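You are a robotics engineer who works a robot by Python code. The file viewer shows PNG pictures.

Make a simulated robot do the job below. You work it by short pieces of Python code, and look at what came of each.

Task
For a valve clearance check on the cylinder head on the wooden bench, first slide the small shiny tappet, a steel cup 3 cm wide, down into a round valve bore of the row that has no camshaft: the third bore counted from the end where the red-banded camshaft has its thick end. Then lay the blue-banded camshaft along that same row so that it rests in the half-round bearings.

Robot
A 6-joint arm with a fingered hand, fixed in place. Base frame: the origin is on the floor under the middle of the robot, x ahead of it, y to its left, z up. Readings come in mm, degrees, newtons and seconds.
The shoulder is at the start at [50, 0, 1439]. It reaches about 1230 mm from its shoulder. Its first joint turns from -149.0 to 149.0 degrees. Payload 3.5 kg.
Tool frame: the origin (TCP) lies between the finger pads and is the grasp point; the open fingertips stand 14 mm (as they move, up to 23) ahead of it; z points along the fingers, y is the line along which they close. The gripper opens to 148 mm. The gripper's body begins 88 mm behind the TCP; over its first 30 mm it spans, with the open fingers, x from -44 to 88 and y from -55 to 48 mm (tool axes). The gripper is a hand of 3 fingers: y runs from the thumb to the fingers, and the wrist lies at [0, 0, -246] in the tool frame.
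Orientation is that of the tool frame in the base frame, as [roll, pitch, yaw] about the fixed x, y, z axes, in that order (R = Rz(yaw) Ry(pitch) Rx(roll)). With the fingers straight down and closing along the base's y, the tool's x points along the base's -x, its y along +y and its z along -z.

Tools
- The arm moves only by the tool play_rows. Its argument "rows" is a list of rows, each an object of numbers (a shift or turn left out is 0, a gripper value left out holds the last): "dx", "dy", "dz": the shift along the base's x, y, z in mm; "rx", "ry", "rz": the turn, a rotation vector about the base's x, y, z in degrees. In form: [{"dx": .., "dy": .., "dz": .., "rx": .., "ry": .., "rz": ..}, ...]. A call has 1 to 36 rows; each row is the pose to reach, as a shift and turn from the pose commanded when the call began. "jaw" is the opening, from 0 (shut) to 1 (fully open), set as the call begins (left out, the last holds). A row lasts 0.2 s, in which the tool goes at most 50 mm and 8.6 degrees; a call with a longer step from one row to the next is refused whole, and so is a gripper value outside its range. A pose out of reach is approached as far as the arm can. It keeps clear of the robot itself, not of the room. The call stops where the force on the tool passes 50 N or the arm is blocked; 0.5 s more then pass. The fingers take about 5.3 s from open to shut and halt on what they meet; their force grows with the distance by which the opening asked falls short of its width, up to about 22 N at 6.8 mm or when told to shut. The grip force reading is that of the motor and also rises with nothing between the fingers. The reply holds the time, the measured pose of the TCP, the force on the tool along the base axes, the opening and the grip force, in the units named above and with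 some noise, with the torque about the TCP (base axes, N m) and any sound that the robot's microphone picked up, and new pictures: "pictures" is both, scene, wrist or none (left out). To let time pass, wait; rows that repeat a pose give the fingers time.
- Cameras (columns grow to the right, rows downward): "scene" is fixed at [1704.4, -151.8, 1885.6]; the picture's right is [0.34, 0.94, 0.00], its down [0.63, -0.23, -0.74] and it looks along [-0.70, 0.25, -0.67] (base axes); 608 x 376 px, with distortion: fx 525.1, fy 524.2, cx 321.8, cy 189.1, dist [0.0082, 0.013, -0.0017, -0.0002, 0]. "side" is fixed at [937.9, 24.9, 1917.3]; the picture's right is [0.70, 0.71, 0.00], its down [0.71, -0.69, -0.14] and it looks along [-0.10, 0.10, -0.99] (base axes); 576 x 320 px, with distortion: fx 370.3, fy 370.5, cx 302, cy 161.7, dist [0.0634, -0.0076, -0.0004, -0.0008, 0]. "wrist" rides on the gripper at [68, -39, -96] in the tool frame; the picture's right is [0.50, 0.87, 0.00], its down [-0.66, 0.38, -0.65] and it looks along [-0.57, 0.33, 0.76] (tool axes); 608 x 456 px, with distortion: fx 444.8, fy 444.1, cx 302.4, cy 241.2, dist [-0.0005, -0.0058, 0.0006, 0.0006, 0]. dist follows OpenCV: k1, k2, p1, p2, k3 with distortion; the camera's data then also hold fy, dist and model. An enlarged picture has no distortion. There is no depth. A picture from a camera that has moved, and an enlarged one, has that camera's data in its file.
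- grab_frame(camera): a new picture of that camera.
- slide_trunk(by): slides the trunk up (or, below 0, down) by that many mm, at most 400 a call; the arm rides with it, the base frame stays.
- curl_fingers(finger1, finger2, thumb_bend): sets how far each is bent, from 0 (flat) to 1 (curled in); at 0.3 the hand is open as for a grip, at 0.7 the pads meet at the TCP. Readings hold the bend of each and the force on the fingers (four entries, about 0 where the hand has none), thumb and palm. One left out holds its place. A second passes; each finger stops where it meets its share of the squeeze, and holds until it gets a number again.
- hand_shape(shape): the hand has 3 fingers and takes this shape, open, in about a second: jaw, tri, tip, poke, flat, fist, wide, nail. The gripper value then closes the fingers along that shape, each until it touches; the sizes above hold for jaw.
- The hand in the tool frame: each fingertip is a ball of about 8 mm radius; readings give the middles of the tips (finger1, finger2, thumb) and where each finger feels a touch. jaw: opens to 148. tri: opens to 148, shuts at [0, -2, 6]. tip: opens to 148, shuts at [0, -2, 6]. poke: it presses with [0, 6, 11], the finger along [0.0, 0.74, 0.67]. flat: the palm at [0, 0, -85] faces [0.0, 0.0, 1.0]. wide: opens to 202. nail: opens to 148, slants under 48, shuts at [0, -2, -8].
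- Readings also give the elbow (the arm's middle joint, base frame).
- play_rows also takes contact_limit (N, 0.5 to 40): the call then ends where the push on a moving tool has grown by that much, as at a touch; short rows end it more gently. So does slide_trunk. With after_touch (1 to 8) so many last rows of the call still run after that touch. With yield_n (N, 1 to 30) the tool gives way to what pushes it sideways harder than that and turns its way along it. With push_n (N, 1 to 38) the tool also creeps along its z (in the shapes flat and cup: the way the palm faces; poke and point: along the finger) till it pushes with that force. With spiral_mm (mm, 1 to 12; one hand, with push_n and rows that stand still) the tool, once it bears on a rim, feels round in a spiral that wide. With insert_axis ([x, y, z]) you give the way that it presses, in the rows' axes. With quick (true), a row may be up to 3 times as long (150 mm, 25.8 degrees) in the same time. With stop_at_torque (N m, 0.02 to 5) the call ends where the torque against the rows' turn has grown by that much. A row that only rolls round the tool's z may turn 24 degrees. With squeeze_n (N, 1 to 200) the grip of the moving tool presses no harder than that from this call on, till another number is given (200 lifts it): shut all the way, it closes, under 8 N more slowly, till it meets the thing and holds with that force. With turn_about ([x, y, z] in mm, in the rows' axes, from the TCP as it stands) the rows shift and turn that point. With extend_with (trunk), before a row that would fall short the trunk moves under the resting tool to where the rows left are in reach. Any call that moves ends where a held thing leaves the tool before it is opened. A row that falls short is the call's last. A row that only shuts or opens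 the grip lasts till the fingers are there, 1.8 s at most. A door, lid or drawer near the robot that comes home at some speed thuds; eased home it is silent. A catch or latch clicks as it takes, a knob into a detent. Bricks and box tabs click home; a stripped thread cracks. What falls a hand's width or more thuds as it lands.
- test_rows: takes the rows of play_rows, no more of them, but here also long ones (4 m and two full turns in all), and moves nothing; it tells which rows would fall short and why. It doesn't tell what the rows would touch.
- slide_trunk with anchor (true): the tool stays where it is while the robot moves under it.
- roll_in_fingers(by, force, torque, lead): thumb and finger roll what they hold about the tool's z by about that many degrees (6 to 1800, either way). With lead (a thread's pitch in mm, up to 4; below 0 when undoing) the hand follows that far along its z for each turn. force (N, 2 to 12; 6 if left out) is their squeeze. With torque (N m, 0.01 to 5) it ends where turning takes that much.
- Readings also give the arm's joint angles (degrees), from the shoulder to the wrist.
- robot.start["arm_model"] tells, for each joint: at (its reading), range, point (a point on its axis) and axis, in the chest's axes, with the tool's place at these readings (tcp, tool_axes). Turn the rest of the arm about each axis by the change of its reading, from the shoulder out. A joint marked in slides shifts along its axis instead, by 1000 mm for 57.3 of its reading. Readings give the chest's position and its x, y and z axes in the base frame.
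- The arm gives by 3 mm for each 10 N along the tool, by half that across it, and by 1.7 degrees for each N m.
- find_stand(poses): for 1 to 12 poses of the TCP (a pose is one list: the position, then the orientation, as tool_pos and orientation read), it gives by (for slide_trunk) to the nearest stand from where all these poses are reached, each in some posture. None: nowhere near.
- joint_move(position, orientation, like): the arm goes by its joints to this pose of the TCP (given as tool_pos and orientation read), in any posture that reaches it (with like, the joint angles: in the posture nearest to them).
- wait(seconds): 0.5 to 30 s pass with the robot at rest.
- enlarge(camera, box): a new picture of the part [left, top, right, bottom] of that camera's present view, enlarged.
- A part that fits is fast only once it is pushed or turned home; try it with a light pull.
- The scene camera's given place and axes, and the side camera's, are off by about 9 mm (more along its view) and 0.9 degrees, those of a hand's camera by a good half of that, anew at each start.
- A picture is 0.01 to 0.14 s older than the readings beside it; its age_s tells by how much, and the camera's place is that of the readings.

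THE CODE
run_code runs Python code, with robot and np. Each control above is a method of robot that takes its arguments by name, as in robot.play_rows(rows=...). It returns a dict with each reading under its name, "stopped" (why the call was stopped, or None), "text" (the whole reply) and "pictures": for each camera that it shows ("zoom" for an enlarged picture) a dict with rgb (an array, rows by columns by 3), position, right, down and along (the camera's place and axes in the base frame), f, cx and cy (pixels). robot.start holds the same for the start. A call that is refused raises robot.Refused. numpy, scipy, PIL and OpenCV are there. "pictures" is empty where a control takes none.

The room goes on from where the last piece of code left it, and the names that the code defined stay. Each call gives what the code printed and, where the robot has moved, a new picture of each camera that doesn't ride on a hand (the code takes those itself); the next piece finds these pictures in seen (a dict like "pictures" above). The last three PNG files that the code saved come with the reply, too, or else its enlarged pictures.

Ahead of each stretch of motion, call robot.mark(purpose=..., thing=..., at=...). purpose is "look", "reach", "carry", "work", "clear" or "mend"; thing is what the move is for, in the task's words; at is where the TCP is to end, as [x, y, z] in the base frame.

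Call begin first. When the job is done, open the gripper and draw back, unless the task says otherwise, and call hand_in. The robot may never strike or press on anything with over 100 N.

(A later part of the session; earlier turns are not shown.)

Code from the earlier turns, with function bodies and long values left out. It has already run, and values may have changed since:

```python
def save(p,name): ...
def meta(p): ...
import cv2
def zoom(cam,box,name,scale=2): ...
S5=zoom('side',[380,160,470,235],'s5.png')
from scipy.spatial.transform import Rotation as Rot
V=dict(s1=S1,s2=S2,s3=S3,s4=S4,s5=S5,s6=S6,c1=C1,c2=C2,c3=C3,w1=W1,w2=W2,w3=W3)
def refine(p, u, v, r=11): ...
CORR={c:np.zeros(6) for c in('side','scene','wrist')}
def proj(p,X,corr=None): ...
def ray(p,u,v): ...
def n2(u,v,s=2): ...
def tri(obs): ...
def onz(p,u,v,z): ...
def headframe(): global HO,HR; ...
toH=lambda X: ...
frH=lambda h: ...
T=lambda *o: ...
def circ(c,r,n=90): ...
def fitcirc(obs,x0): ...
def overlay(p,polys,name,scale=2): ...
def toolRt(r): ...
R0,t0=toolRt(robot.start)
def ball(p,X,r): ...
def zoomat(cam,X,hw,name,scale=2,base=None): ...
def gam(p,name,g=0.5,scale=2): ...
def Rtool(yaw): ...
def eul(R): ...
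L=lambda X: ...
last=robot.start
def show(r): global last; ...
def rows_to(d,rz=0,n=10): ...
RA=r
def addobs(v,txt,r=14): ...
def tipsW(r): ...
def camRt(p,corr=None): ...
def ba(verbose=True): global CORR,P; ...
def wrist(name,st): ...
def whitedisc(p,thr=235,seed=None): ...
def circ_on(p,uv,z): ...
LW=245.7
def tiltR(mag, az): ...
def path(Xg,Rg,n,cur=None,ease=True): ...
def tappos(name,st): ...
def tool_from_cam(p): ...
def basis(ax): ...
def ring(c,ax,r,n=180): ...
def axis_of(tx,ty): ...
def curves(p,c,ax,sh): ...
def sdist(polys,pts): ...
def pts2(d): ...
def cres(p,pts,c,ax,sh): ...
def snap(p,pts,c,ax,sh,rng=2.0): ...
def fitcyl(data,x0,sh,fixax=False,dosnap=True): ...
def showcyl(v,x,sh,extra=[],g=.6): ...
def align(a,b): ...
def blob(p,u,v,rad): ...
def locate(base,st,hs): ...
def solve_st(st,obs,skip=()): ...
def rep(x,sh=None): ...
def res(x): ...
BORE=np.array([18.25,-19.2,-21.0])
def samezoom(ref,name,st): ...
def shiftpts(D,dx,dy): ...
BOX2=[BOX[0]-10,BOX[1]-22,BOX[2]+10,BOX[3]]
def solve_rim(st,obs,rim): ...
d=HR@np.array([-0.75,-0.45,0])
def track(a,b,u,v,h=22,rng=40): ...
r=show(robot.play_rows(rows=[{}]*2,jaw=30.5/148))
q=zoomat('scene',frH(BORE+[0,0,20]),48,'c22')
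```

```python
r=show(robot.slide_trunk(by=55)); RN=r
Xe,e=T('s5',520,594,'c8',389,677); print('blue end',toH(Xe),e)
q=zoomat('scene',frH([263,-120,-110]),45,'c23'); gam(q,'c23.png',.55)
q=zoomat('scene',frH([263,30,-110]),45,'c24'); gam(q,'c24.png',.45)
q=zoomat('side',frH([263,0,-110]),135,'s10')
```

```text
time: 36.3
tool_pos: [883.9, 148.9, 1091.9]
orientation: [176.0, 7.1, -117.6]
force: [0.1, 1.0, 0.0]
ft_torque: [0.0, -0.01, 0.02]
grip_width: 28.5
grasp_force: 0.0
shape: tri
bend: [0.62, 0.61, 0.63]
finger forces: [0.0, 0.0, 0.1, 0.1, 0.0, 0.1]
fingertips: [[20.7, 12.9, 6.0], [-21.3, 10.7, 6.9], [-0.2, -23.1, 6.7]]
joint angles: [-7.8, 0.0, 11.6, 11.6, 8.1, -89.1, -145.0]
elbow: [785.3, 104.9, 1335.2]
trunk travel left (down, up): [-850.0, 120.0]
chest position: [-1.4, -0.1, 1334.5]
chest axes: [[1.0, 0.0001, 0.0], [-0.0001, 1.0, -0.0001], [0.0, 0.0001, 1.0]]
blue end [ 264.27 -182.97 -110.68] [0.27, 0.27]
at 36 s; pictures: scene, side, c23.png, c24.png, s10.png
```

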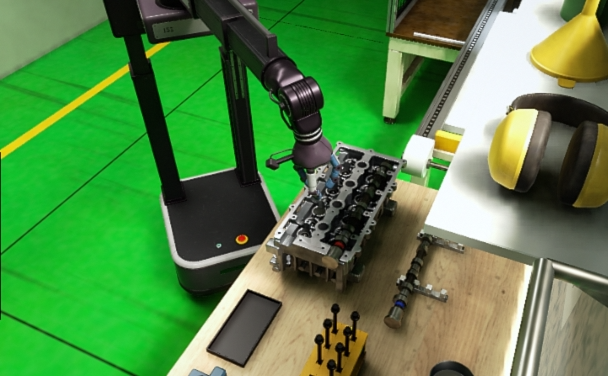

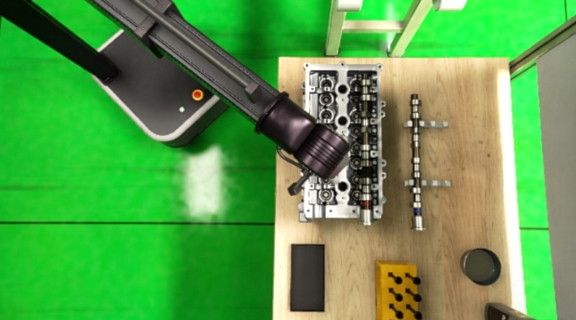

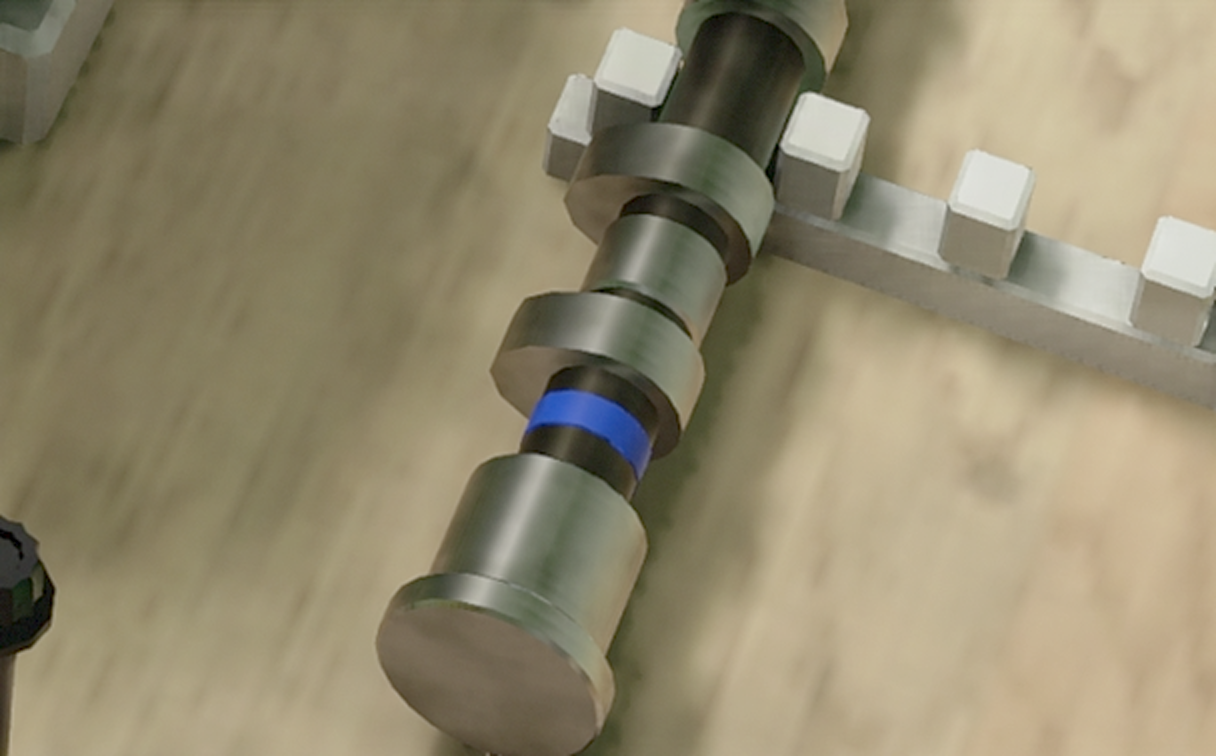

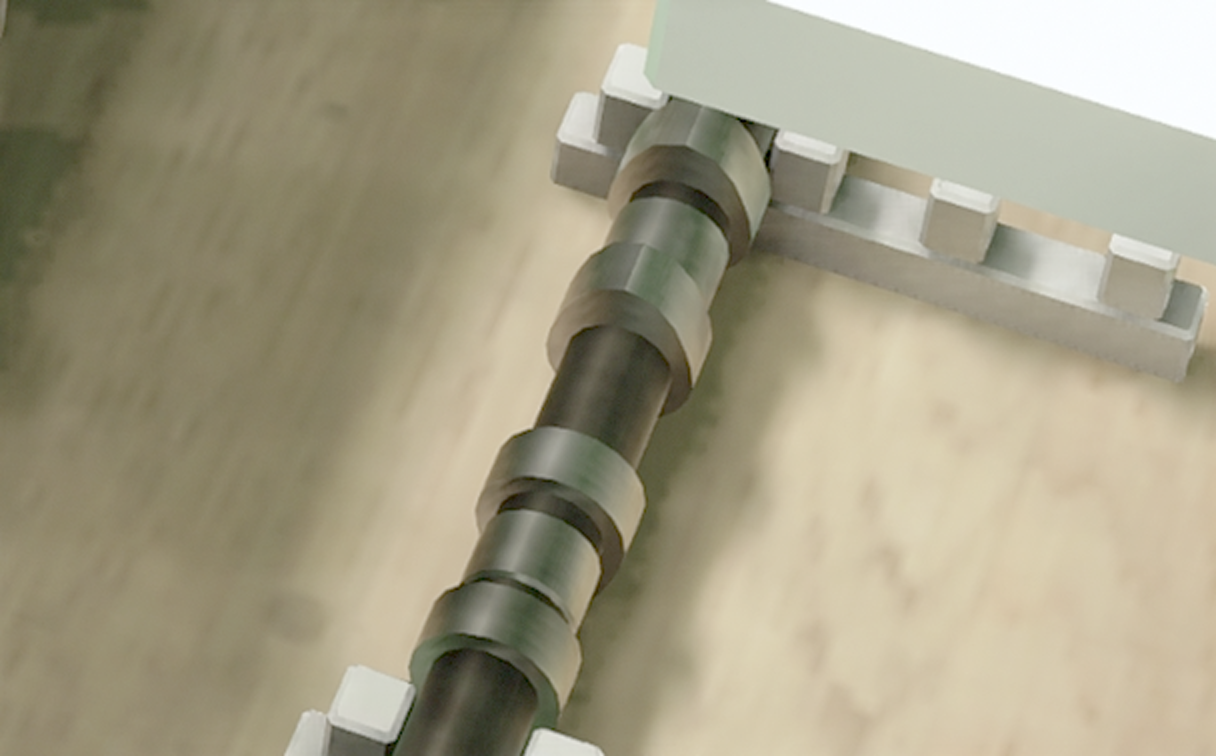

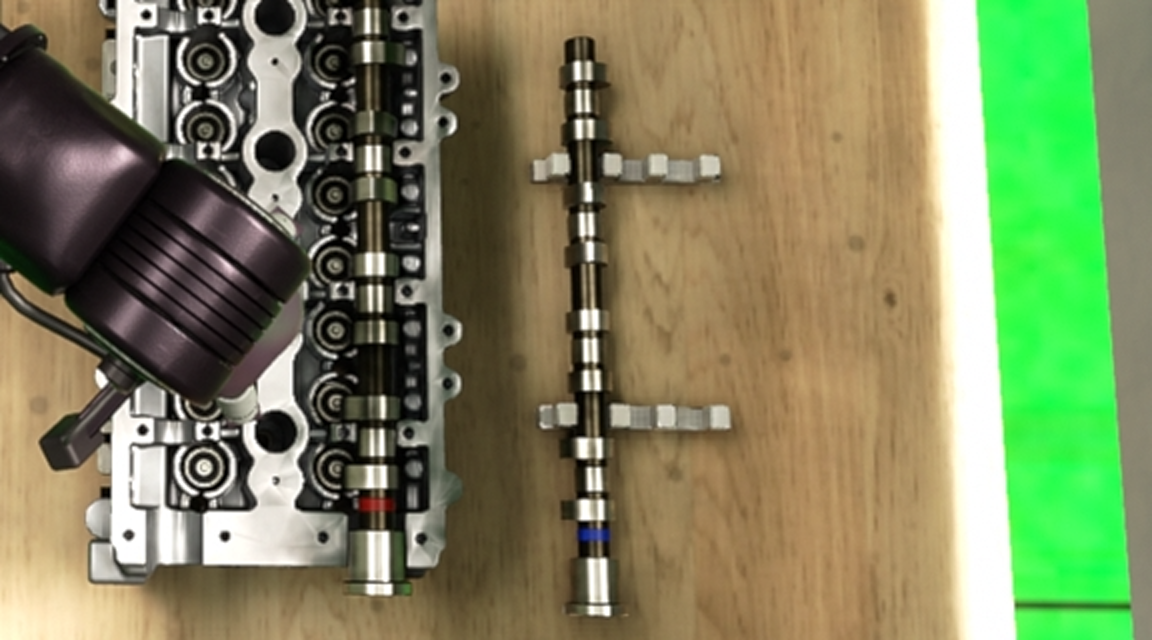

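```python
X,e=T('s8',148,60,'c5',392,152); HC=R0.T@(X-t0); print('housing centre',HC,e)
Rr,tr_=toolRt(RA); overlay(V['c9'],[ball(V['c9'],Rr@HC+tr_,20)],'c9.png')
zb=Xe[2]
for v,pts in dict(s5=[(484,462),(546,462),(463,125),(552,125),(471,65),(541,65),(472,42),(472,87),(540,42),(540,88),(464,107),(464,145),(551,107),(551,146),(469,481),(458,572)],s6=[(457,75),(518,75),(469,550),(532,550),(461,600),(548,600)]).items():
    for p_ in pts: print(v,p_,toH(onz(V[v],*n2(*p_),zb)))
for p_ in [(549,172),(587,172),(587,215),(443,170),(479,170)]: print('post',toH(onz(S5,*n2(*p_),zb+6)))
for v,pts in dict(s1=[(703,549),(846,549),(718,442),(832,442),(550,514)],s2=[(729,375),(729,429),(720,450),(720,494),(720,310),(720,354)]).items():
    for p_ in pts: print('red',v,p_,toH(onz(V[v],*n2(*p_),HO[2])))
def Rcam(phi): # phi>0: wrist toward +b
    R=np.array([HR[:,1],HR[:,0],[0,0,-1]]).T
    return Rot.from_rotvec(HR[:,1]*np.radians(phi)).as_matrix()@R
CAMP=np.array([264.3,-17.5,-110.7]); INH=np.array([0,-7.5,4.5])
for phi in (-18,-19,-20,-21,-22):
    R=Rcam(phi); t=frH(CAMP)-R@INH; wv=t-LW*R[:,2]
    print(phi,round(np.hypot(wv[0]-50,wv[1]),1),'housing',toH(R@HC+t),robot.test_rows(rows=path(t,R,20))['text'].split('\n')[0])
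R1=Rcam(-20); t1=frH(CAMP)-R1@INH
for phi in (24,26,28,30):
    R=Rcam(phi); t=frH([0,0,0])-R@INH
    rows=path(t1,R1,8)+[path(t1+(t-t1)*s,Rcam(-20+(phi+20)*s),1)[0] for s in np.linspace(.1,1,10)]
    print(phi,robot.test_rows(rows=rows)['text'].split('\n')[0])
```

```text
housing centre [  77.59  -44.86 -112.52] [0.71, 0.71]
s5 (484, 462) [ 254.11 -143.1  -110.68]
s5 (546, 462) [ 273.2  -142.87 -110.68]
s5 (463, 125) [ 250.43  -38.68 -110.68]
s5 (552, 125) [ 278.22  -38.36 -110.68]
s5 (471, 65) [ 253.44  -19.73 -110.68]
s5 (541, 65) [ 275.35  -19.49 -110.68]
s5 (472, 42) [ 253.95  -12.45 -110.68]
s5 (472, 87) [ 253.56  -26.68 -110.68]
s5 (540, 42) [ 275.26  -12.21 -110.68]
s5 (540, 88) [ 274.82  -26.75 -110.68]
s5 (464, 107) [ 250.89  -33.01 -110.68]
s5 (464, 145) [ 250.57  -44.96 -110.68]
s5 (551, 107) [ 278.08  -32.7  -110.68]
s5 (551, 146) [ 277.71  -44.96 -110.68]
s5 (469, 481) [ 249.33 -148.96 -110.68]
s5 (458, 572) [ 245.21 -176.68 -110.68]
s6 (457, 75) [ 254.1   176.2  -110.68]
s6 (518, 75) [ 273.7   176.39 -110.68]
s6 (469, 550) [ 253.79   21.38 -110.68]
s6 (532, 550) [ 273.62   21.59 -110.68]
s6 (461, 600) [ 250.85    5.41 -110.68]
s6 (548, 600) [ 278.18    5.71 -110.68]
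post [ 274.96  -53.64 -104.68]
post [ 286.73  -53.51 -104.68]
post [ 286.31  -66.87 -104.68]
post [ 242.14  -53.4  -104.68]
post [ 253.3   -53.27 -104.68]
red s1 (703, 549) [  92.43 -162.22    0.  ]
red s1 (846, 549) [ 130.04 -161.76    0.  ]
red s1 (718, 442) [  96.61 -134.22    0.  ]
red s1 (832, 442) [ 126.72 -133.86    0.  ]
red s1 (550, 514) [  52.18 -153.6     0.  ]
red s2 (729, 375) [100.85   2.77   0.  ]
red s2 (729, 429) [100.71 -12.     0.  ]
red s2 (720, 450) [ 98.24 -17.75   0.  ]
red s2 (720, 494) [ 98.13 -29.71   0.  ]
red s2 (720, 310) [98.57 20.59  0.  ]
red s2 (720, 354) [98.46  8.5   0.  ]
-18 997.1 housing [192.61  60.09 -10.95] would fall short: row 19, 20 (row 19: joint 2, 3 at its end (1 is at the shoulder); short by 6.0 mm and 2.0 degrees; no clear posture reaches the last pose from here; with extend_with the robot looks for a place from which the rows are in reach)
-19 993.5 housing [190.88  60.09 -12.22] every row is in reach
-20 989.8 housing [189.17  60.09 -13.51] every row is in reach
-21 986.2 housing [187.49  60.09 -14.84] every row is in reach
-22 982.6 housing [185.83  60.09 -16.19] every row is in reach
24 every row is in reach
26 every row is in reach
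28 every row is in reach
30 every row is in reach
at 36 s; pictures: scene, side, c9.png
```

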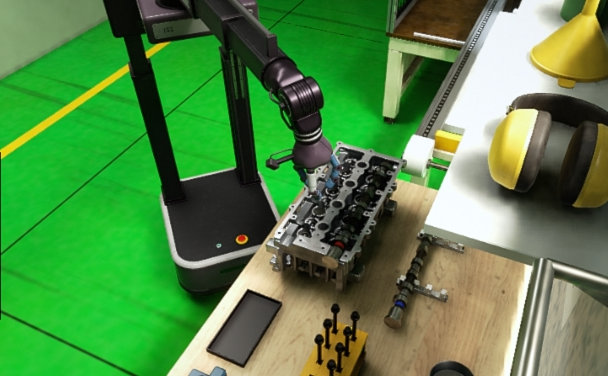

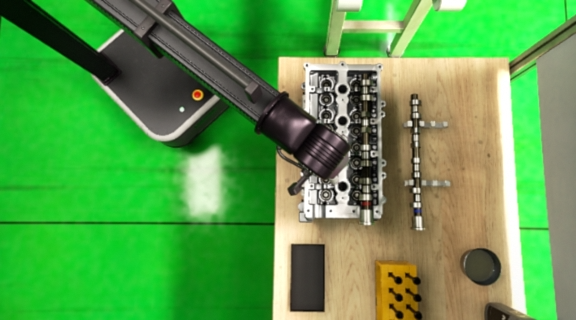

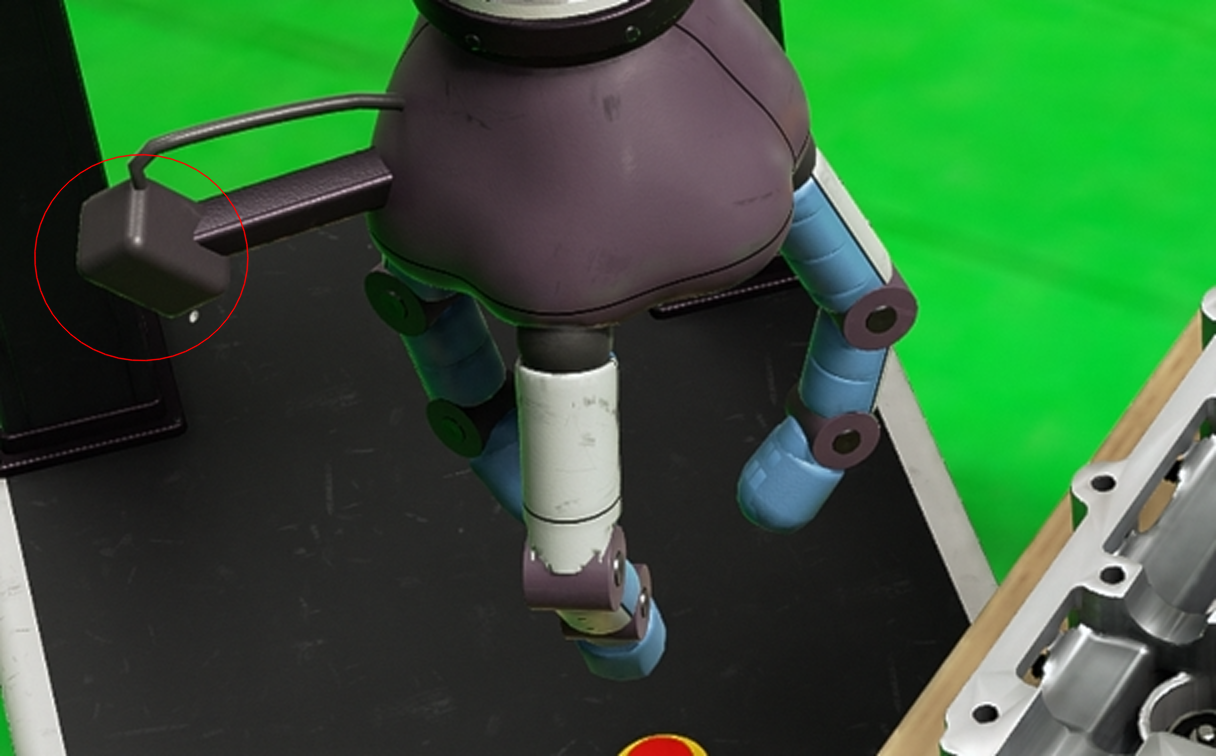

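```python
CAMP=np.array([264.3,-16.6,-110.7]); INH=np.array([0,-8,4.5])
RP=Rcam(-25); tP=frH(CAMP)-RP@INH
rows=path(tP,RP,21); tr=robot.test_rows(rows=rows)['text']; print(tP,tr); assert tr.startswith('every')
robot.mark(purpose='reach',thing='blue-banded camshaft',at=L(tP))
r=show(robot.play_rows(rows=rows,jaw=50/148,squeeze_n=200))
q=zoomat('scene',frH([263,30,-110]),45,'c25'); print('camshaft shift',track(V['c24'],q,*n2(490,640)),track(V['c24'],q,*n2(1140,260)))
sh_,sc_=track(V['c24'],q,*n2(490,640)); assert np.hypot(*sh_)<2
r=show(robot.slide_trunk(by=float(tP[2]+42-r['tool_pos'][2]))); RO_=r
WO,_=wrist('wo','O'); CORR['O']=np.zeros(6)
PROF=[(-163.4,19.3),(-157.2,19.3),(-157.2,15.3),(-129.4,15.3),(-129.4,9.7)]
for j in (-79.9,0,79.9,159.8): PROF+=[(j-25.3,9.7),(j-25.3,13.5),(j-13.1,13.5),(j-13.1,9.7),(j-7.3,9.7),(j-7.3,10.9),(j+7.3,10.9),(j+7.3,9.7),(j+13.1,9.7),(j+13.1,13.5),(j+25.3,13.5),(j+25.3,9.7)]
PROF=np.array(PROF+[(203.5,9.7)])
def camsil(p,c,ax):
    t=camRt(p)[1]; d=t-c; d-=ax*(d@ax); D=np.linalg.norm(d); d/=D; s=np.cross(ax,d); out=[]
    for k in(1,-1):
        ca=PROF[:,1:]/D; Q=c+PROF[:,:1]*ax+PROF[:,1:]*(ca*d+k*np.sqrt(1-ca*ca)*s); qq=(Q-t)@camRt(p)[0]
        out.append(Q[(qq[:,2]>20)&(np.hypot(qq[:,0],qq[:,1])<1.3*qq[:,2])])
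    return out
J2=frH([264.3,-19.6,-110.7])
overlay(WO,camsil(WO,J2,HR[:,1]),'wo.png')
q=zoomat('scene',J2+[0,0,25],55,'c26'); overlay(dict(q,rgb=(255*(q['rgb']/255.)**.6).astype(np.uint8)),camsil(q,J2,HR[:,1])+[ball(q,x,8) for x in tipsW(r)],'c26.png')
```

```text
[1060.97  330.02  930.86] every row is in reach
fingertips at the last pose, as now bent (base frame): [[1057.0, 354.0, 1112.0], [1086.0, 324.0, 1112.0], [1049.0, 317.0, 1098.0]]
time: 40.9
tool_pos: [1062.3, 329.9, 1111.9]
orientation: [155.1, -0.1, 135.1]
force: [0.4, 1.0, -0.1]
ft_torque: [0.0, 0.0, -0.02]
grip_width: 47.3
grasp_force: 0.1
shape: tri
bend: [0.56, 0.57, 0.57]
finger forces: [0.0, 0.0, 0.0, 0.0, 0.1, 0.0]
fingertips: [[28.0, 17.1, 6.1], [-28.3, 15.7, 6.7], [-0.2, -33.2, 5.7]]
joint angles: [-15.3, 0.0, 15.3, 15.3, 13.0, -68.6, -32.3]
elbow: [889.4, 227.6, 1335.8]
joints allow a turn about the tool's z of: [200.0, -140.0]
trunk travel left (down, up): [-850.0, 120.0]
chest position: [-1.4, -0.1, 1334.3]
chest axes: [[1.0, 0.0, 0.0], [0.0, 1.0, -0.0001], [0.0, 0.0001, 1.0]]
camshaft shift (array([-0.81, -0.31]), 0.98) (array([-0.06, -0.06]), 0.99)
time: 42.9
tool_pos: [1060.5, 329.3, 973.3]
orientation: [155.1, -0.1, 135.1]
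force: [-0.7, -0.7, 0.5]
ft_torque: [-0.01, -0.03, 0.0]
grip_width: 47.3
grasp_force: 0.0
shape: tri
bend: [0.56, 0.57, 0.57]
finger forces: [0.0, 0.1, 0.0, 0.0, 0.0, 0.0]
fingertips: [[28.0, 17.1, 6.1], [-28.3, 15.7, 6.7], [-0.2, -33.2, 5.7]]
joint angles: [-15.3, 0.0, 15.3, 15.3, 13.0, -68.6, -32.3]
elbow: [891.6, 229.6, 1196.4]
trunk travel left (down, up): [-711.0, 259.0]
chest position: [-0.3, -0.1, 1197.2]
chest axes: [[1.0, 0.0, 0.0], [0.0, 1.0, -0.0001], [0.0, 0.0001, 1.0]]
at 43 s; pictures: scene, side, c25.png, wo.png, c26.png
```

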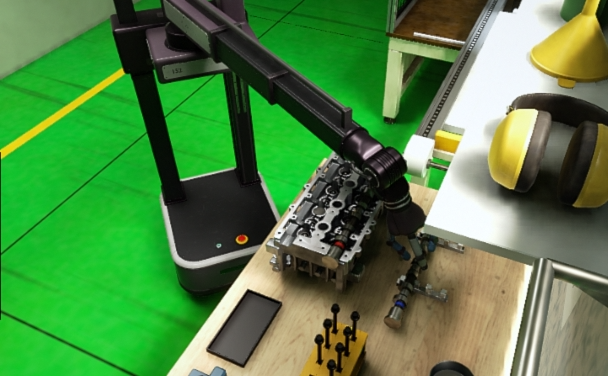

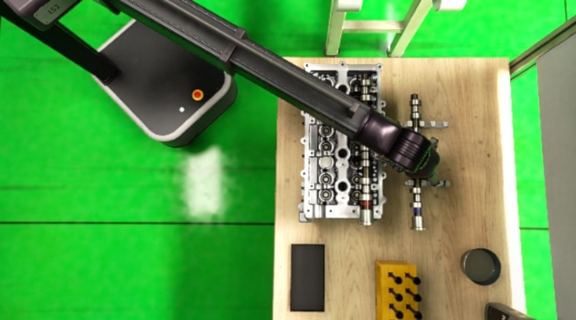

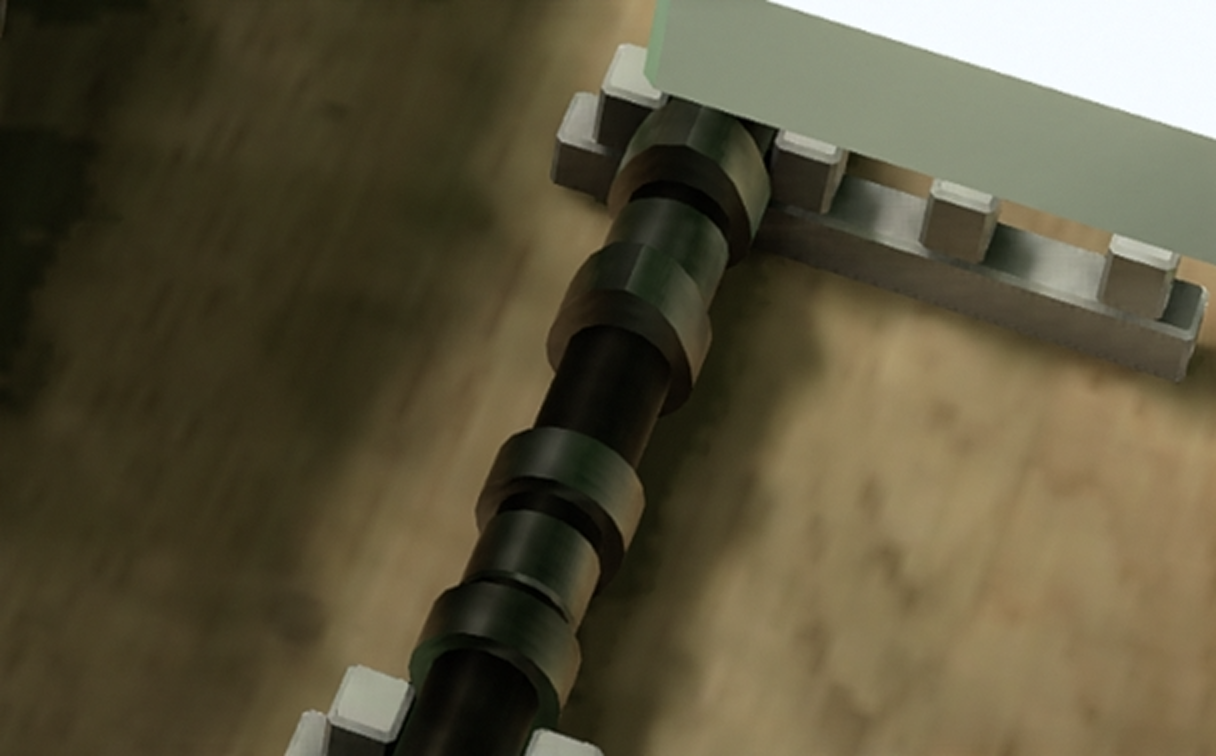

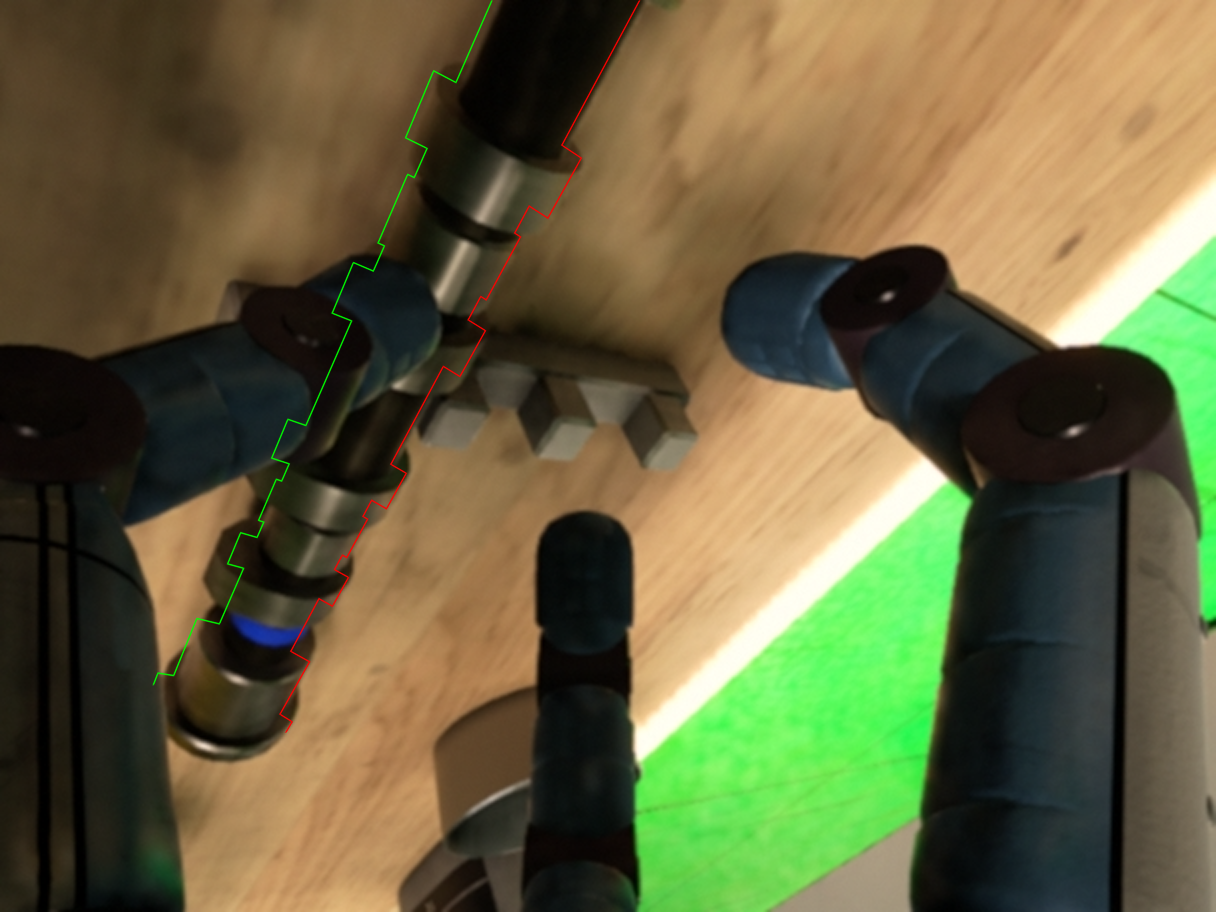

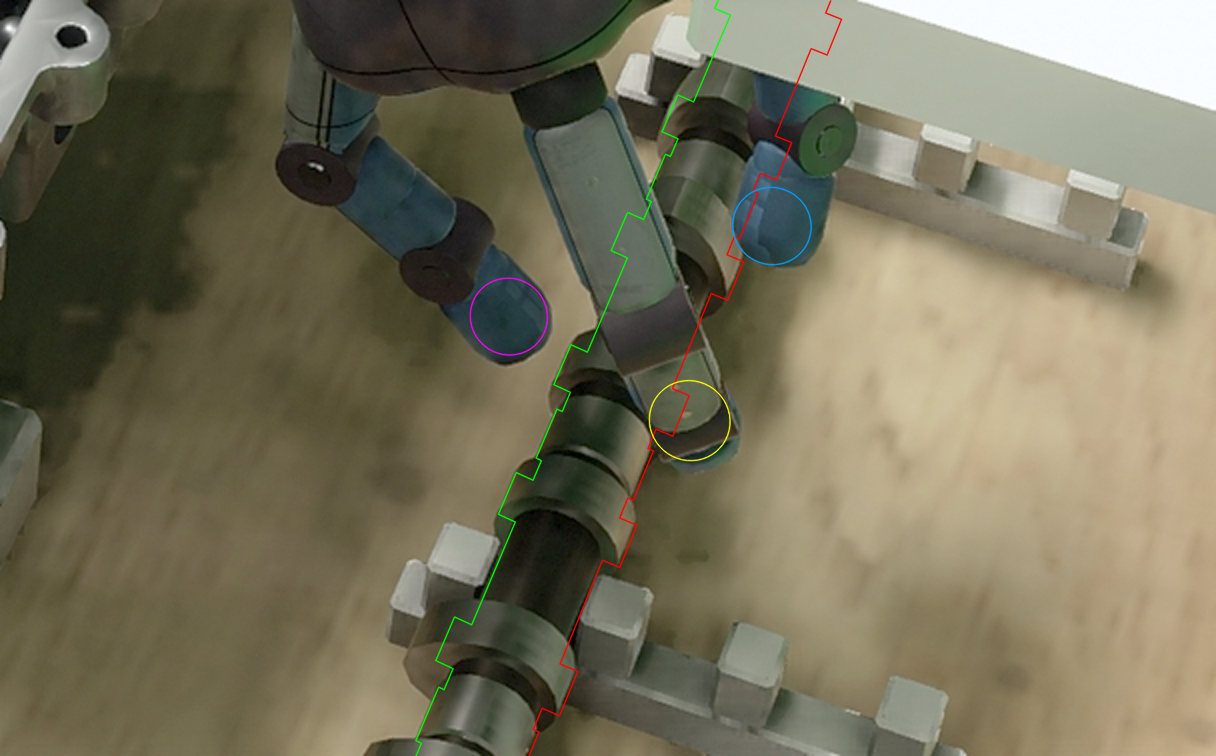

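```python
r=show(robot.slide_trunk(by=-42,contact_limit=5)); RP_=r
print(toH(tipsW(r))-[264.3,-19.6,-110.7])
WP,_=wrist('wp','P'); CORR['P']=np.zeros(6)
def G(p,g=.6): return dict(p,rgb=(255*(p['rgb']/255.)**g).astype(np.uint8))
camRt(WP); overlay(G(WP),camsil(WP,J2,HR[:,1]),'wp.png'); print(tool_from_cam(WP)[1])
q=zoomat('scene',J2+[0,0,10],48,'c27'); overlay(G(q,.5),camsil(q,J2,HR[:,1])+[ball(q,x,8) for x in tipsW(r)],'c27.png')
```

```text
time: 46.3
tool_pos: [1062.1, 331.0, 932.0]
orientation: [155.1, -0.1, 135.1]
force: [0.2, 0.4, -0.7]
ft_torque: [-0.02, -0.02, -0.01]
grip_width: 47.3
grasp_force: 0.0
shape: tri
bend: [0.56, 0.57, 0.57]
finger forces: [0.0, 0.2, 0.0, 0.0, 0.0, 0.0]
fingertips: [[28.0, 17.1, 6.1], [-28.3, 15.7, 6.7], [-0.2, -33.2, 5.7]]
joint angles: [-15.3, 0.0, 15.3, 15.3, 13.0, -68.6, -32.3]
elbow: [892.7, 232.3, 1155.9]
trunk travel left (down, up): [-669.0, 301.0]
chest position: [-0.3, -0.3, 1154.9]
chest axes: [[1.0, 0.0, 0.0], [0.0, 1.0, -0.0001], [0.0, 0.0001, 1.0]]
[[ 24.84  30.94  10.31]
 [ 23.98 -25.36   9.08]
 [-20.88   2.65 -10.55]]
[1062.31  329.57  929.37]
at 46 s; pictures: scene, side, wp.png, c27.png
```

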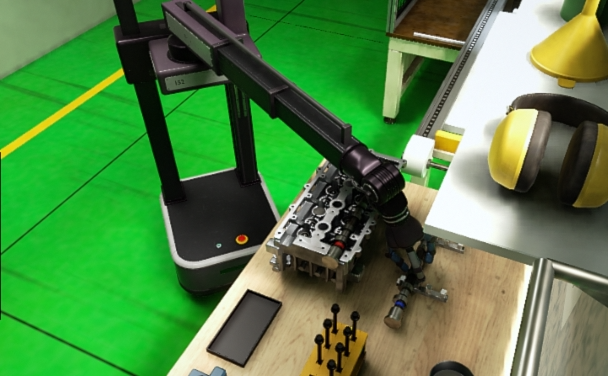

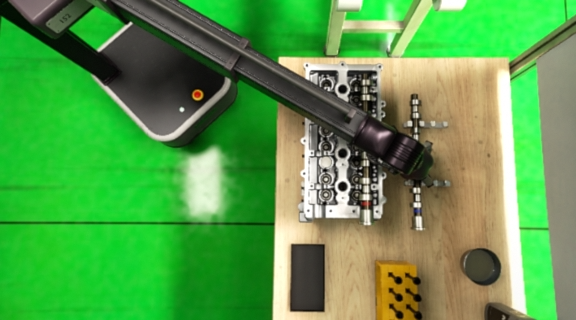

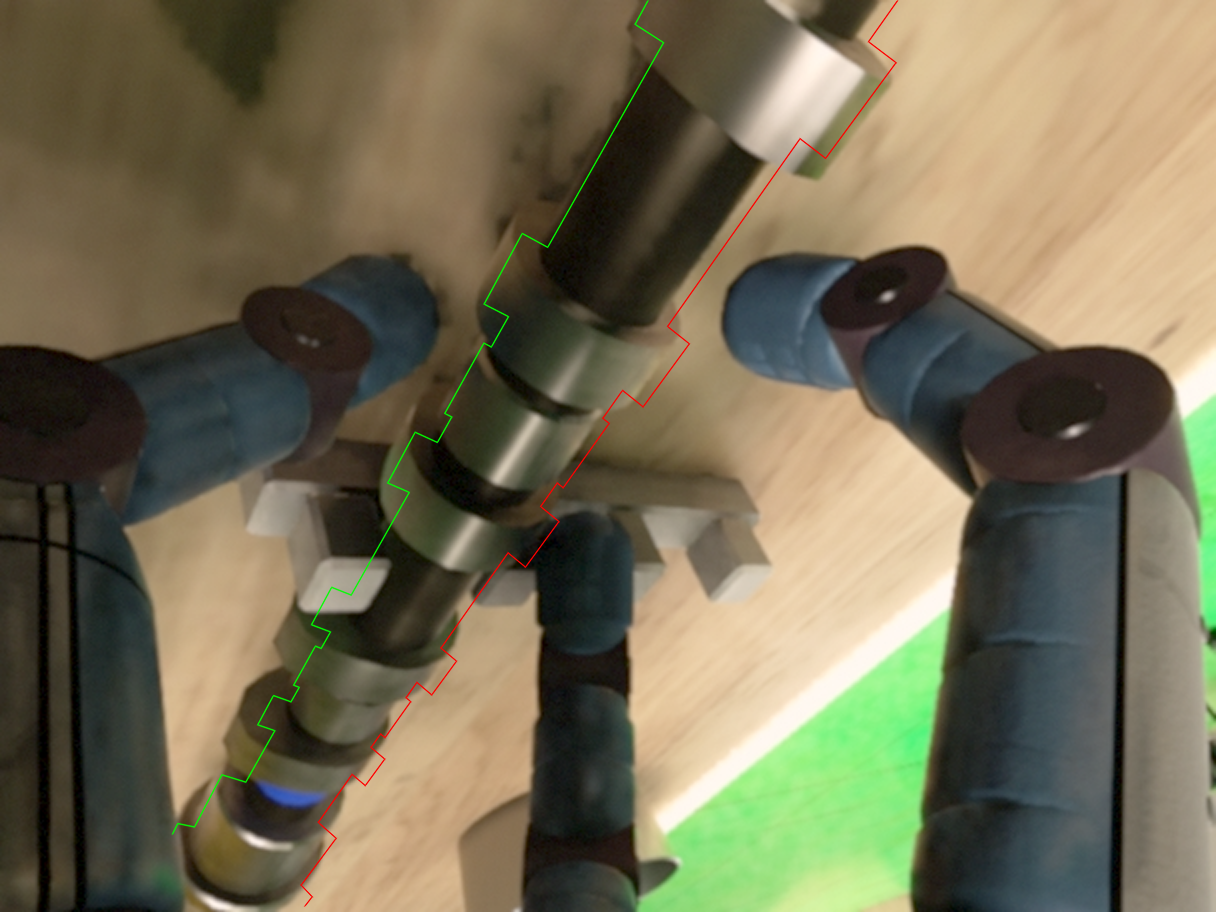

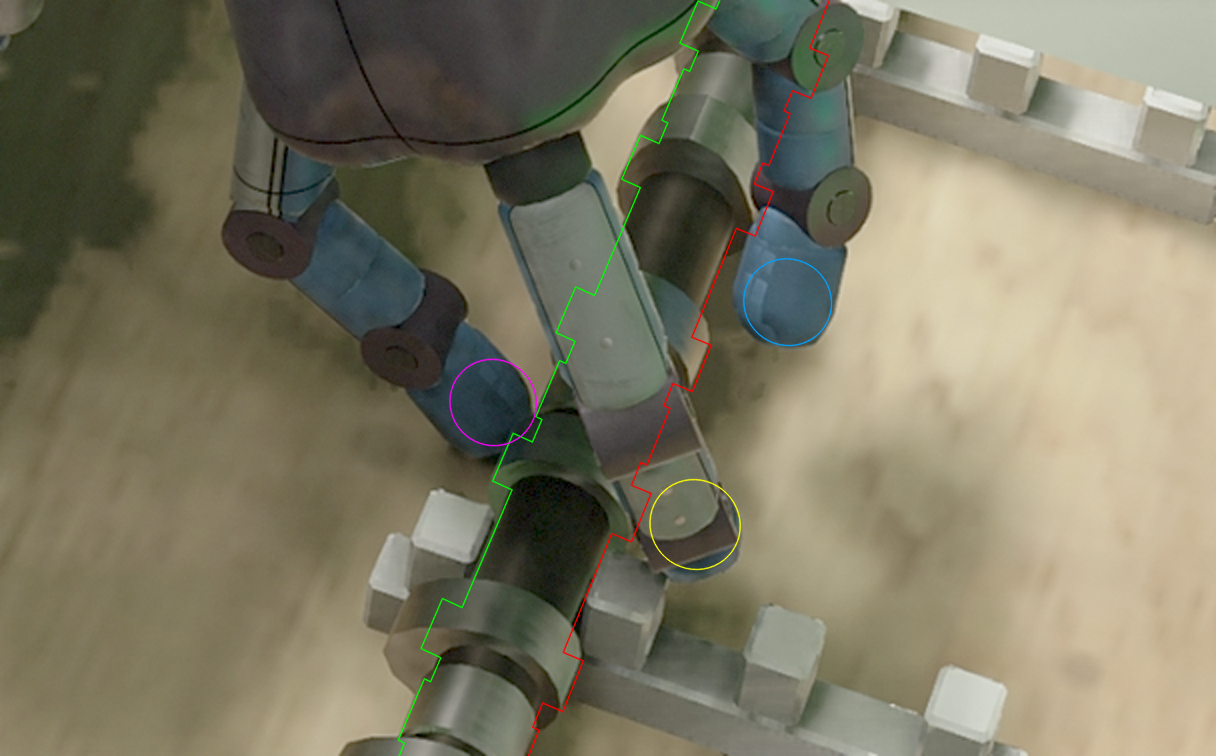

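```python
r=show(robot.play_rows(rows=[{}]*2,jaw=23/148)); RQ=r
print(toH(tipsW(r))-[264.3,-19.6,-110.7])
WQ,_=wrist('wq','Q'); CORR['Q']=np.zeros(6); gam(WQ,'wq.png',.6)
q=zoomat('scene',J2+[0,0,10],48,'c28'); gam(q,'c28.png',.5)
```

```text
time: 48.9
tool_pos: [1061.9, 330.4, 930.3]
orientation: [155.1, -0.1, 135.1]
force: [2.8, 0.0, -0.1]
mean force: [0.31, -0.32, -0.24]
ft_torque: [0.05, -0.04, -0.04]
grip_width: 25.9
grasp_force: 6.0
shape: tri
bend: [0.7, 0.7, 0.62]
finger forces: [4.8, 3.6, 0.1, 0.0, 6.0, 0.1]
fingertips: [[7.0, 10.3, 0.6], [-7.9, 9.6, 1.6], [-0.7, -24.1, 6.7]]
touch: [[10.2, 4.7, 2.0], [-9.5, 3.7, 2.5], [-0.1, -18.1, 6.2]]
joint angles: [-15.3, 0.0, 15.3, 15.3, 13.0, -68.5, -32.3]
elbow: [890.5, 228.2, 1155.9]
joints allow a turn about the tool's z of: [200.0, -140.0]
trunk travel left (down, up): [-669.0, 301.0]
chest position: [0.0, -0.3, 1154.9]
chest axes: [[1.0, -0.0002, -0.0003], [0.0002, 1.0, -0.0001], [0.0003, 0.0001, 1.0]]
[[ 15.85   9.63  10.7 ]
 [ 15.67  -5.27   9.47]
 [-12.77   1.89  -9.33]]
at 49 s; pictures: scene, side, wq.png, c28.png
```

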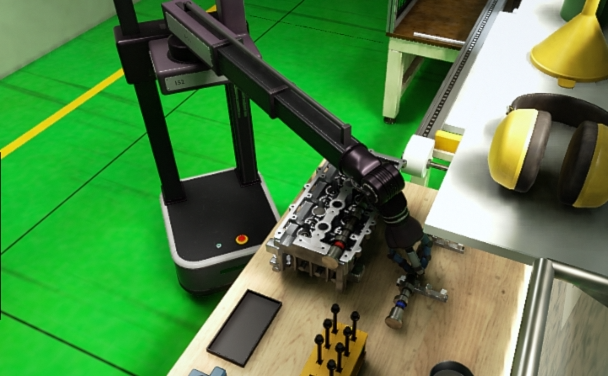

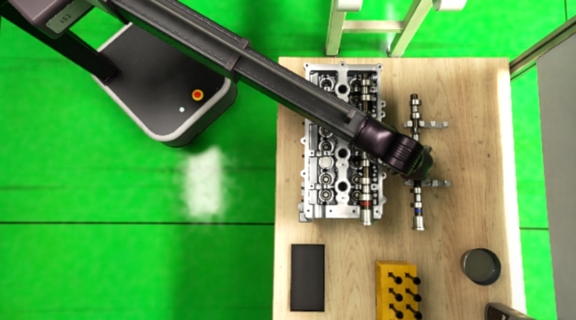

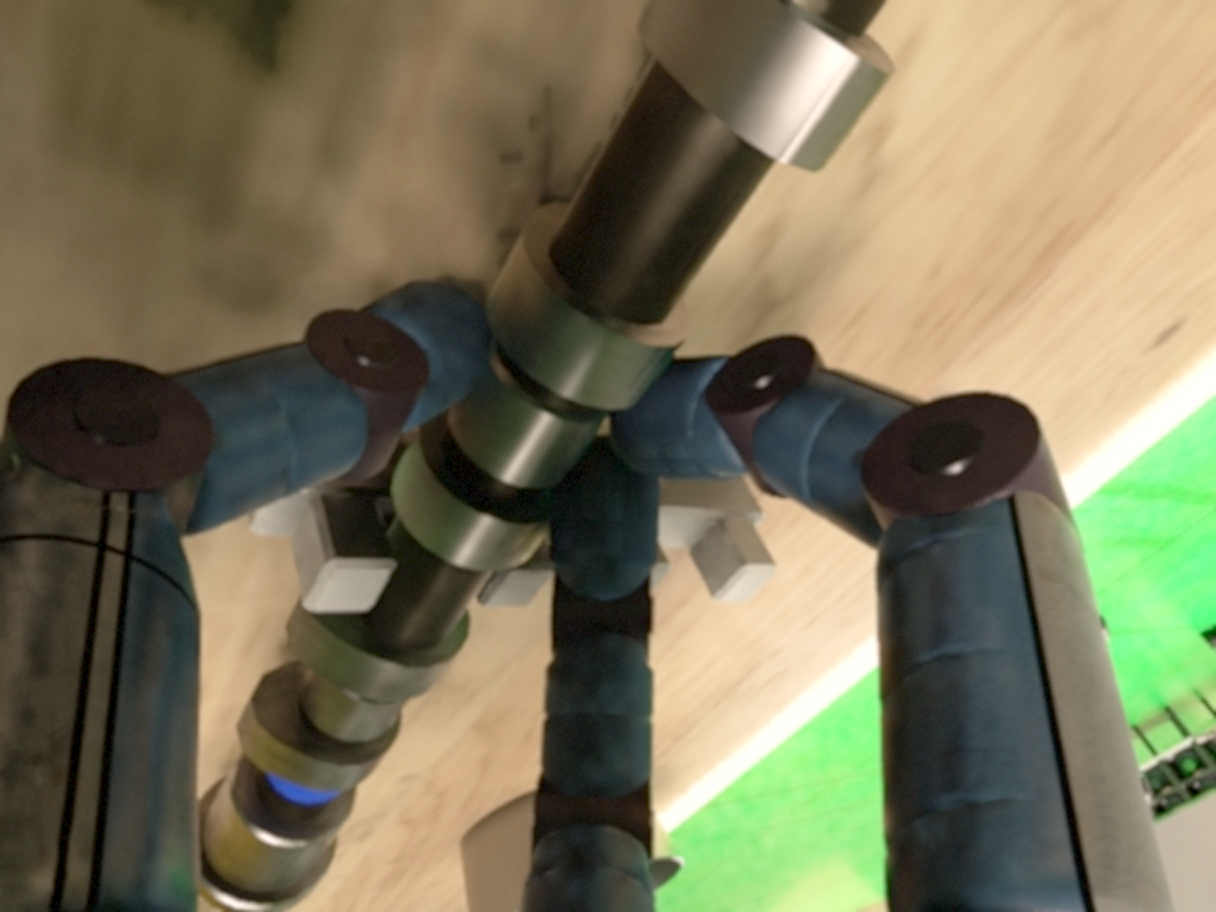

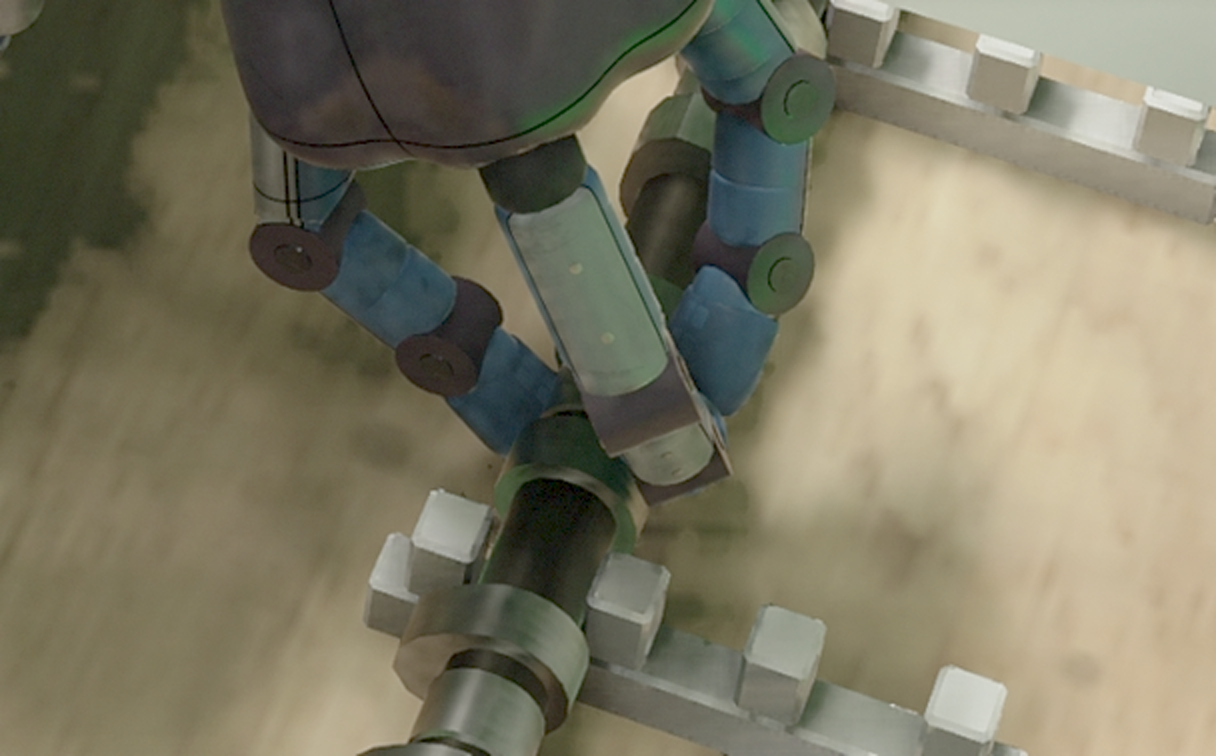

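```python
r=show(robot.play_rows(rows=[{}]*2,jaw=0,squeeze_n=200)); RQ2=r
WQ2,_=wrist('wq2','Q'); gam(WQ2,'wq2.png',.6)
if r['grasp_force']>15:
    robot.mark(purpose='carry',thing='blue-banded camshaft',at=L(frH([7,0,4])))
    r=show(robot.slide_trunk(by=9)); RQ3=r
    WQ3,_=wrist('wq3','Q'); gam(WQ3,'wq3.png',.6)
q=zoomat('side',frH([263,0,-110]),135,'s11')
```

```text
time: 49.5
tool_pos: [1061.8, 330.5, 929.8]
orientation: [155.2, -0.2, 135.1]
force: [1.4, -1.6, 0.0]
mean force: [1.26, -1.22, 0.05]
ft_torque: [0.0, 0.01, 0.02]
grip_width: 25.7
grasp_force: 15.9
shape: tri
bend: [0.72, 0.71, 0.63]
finger forces: [8.5, 10.2, 0.0, 0.0, 14.8, 0.0]
fingertips: [[5.0, 9.2, -0.6], [-7.3, 8.3, 1.3], [0.0, -22.9, 5.8]]
touch: [[6.0, 5.7, -0.2], [-4.8, 3.5, 1.5], [0.3, -17.8, 6.2]]
joint angles: [-15.3, 0.0, 15.3, 15.3, 13.0, -68.6, -32.3]
elbow: [890.5, 228.2, 1155.9]
joints allow a turn about the tool's z of: [200.0, -140.0]
trunk travel left (down, up): [-669.0, 301.0]
chest position: [0.2, -0.3, 1154.9]
chest axes: [[1.0, -0.0001, -0.0005], [0.0001, 1.0, -0.0001], [0.0005, 0.0001, 1.0]]
time: 50.5
tool_pos: [1062.6, 331.0, 941.1]
orientation: [155.1, 0.0, 135.2]
force: [0.6, 0.2, -9.1]
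ft_torque: [0.02, -0.05, 0.01]
grip_width: 24.9
grasp_force: 22.0
shape: tri
bend: [0.72, 0.71, 0.63]
finger forces: [0.0, 15.9, 0.0, 0.1, 21.7, 0.1]
fingertips: [[6.9, 7.9, 0.7], [-5.8, 7.7, 1.1], [0.0, -22.9, 5.8]]
touch: [-, [-4.3, 4.6, 0.7], [0.1, -18.1, 6.8]]
joint angles: [-15.3, 0.0, 15.3, 15.3, 13.0, -68.6, -32.3]
elbow: [891.2, 230.2, 1164.9]
trunk travel left (down, up): [-678.0, 292.0]
chest position: [1.2, 0.5, 1163.0]
chest axes: [[1.0, 0.0003, -0.0009], [-0.0003, 1.0, -0.0004], [0.0009, 0.0004, 1.0]]
at 51 s; pictures: scene, side, wq2.png, wq3.png, s11.png
```

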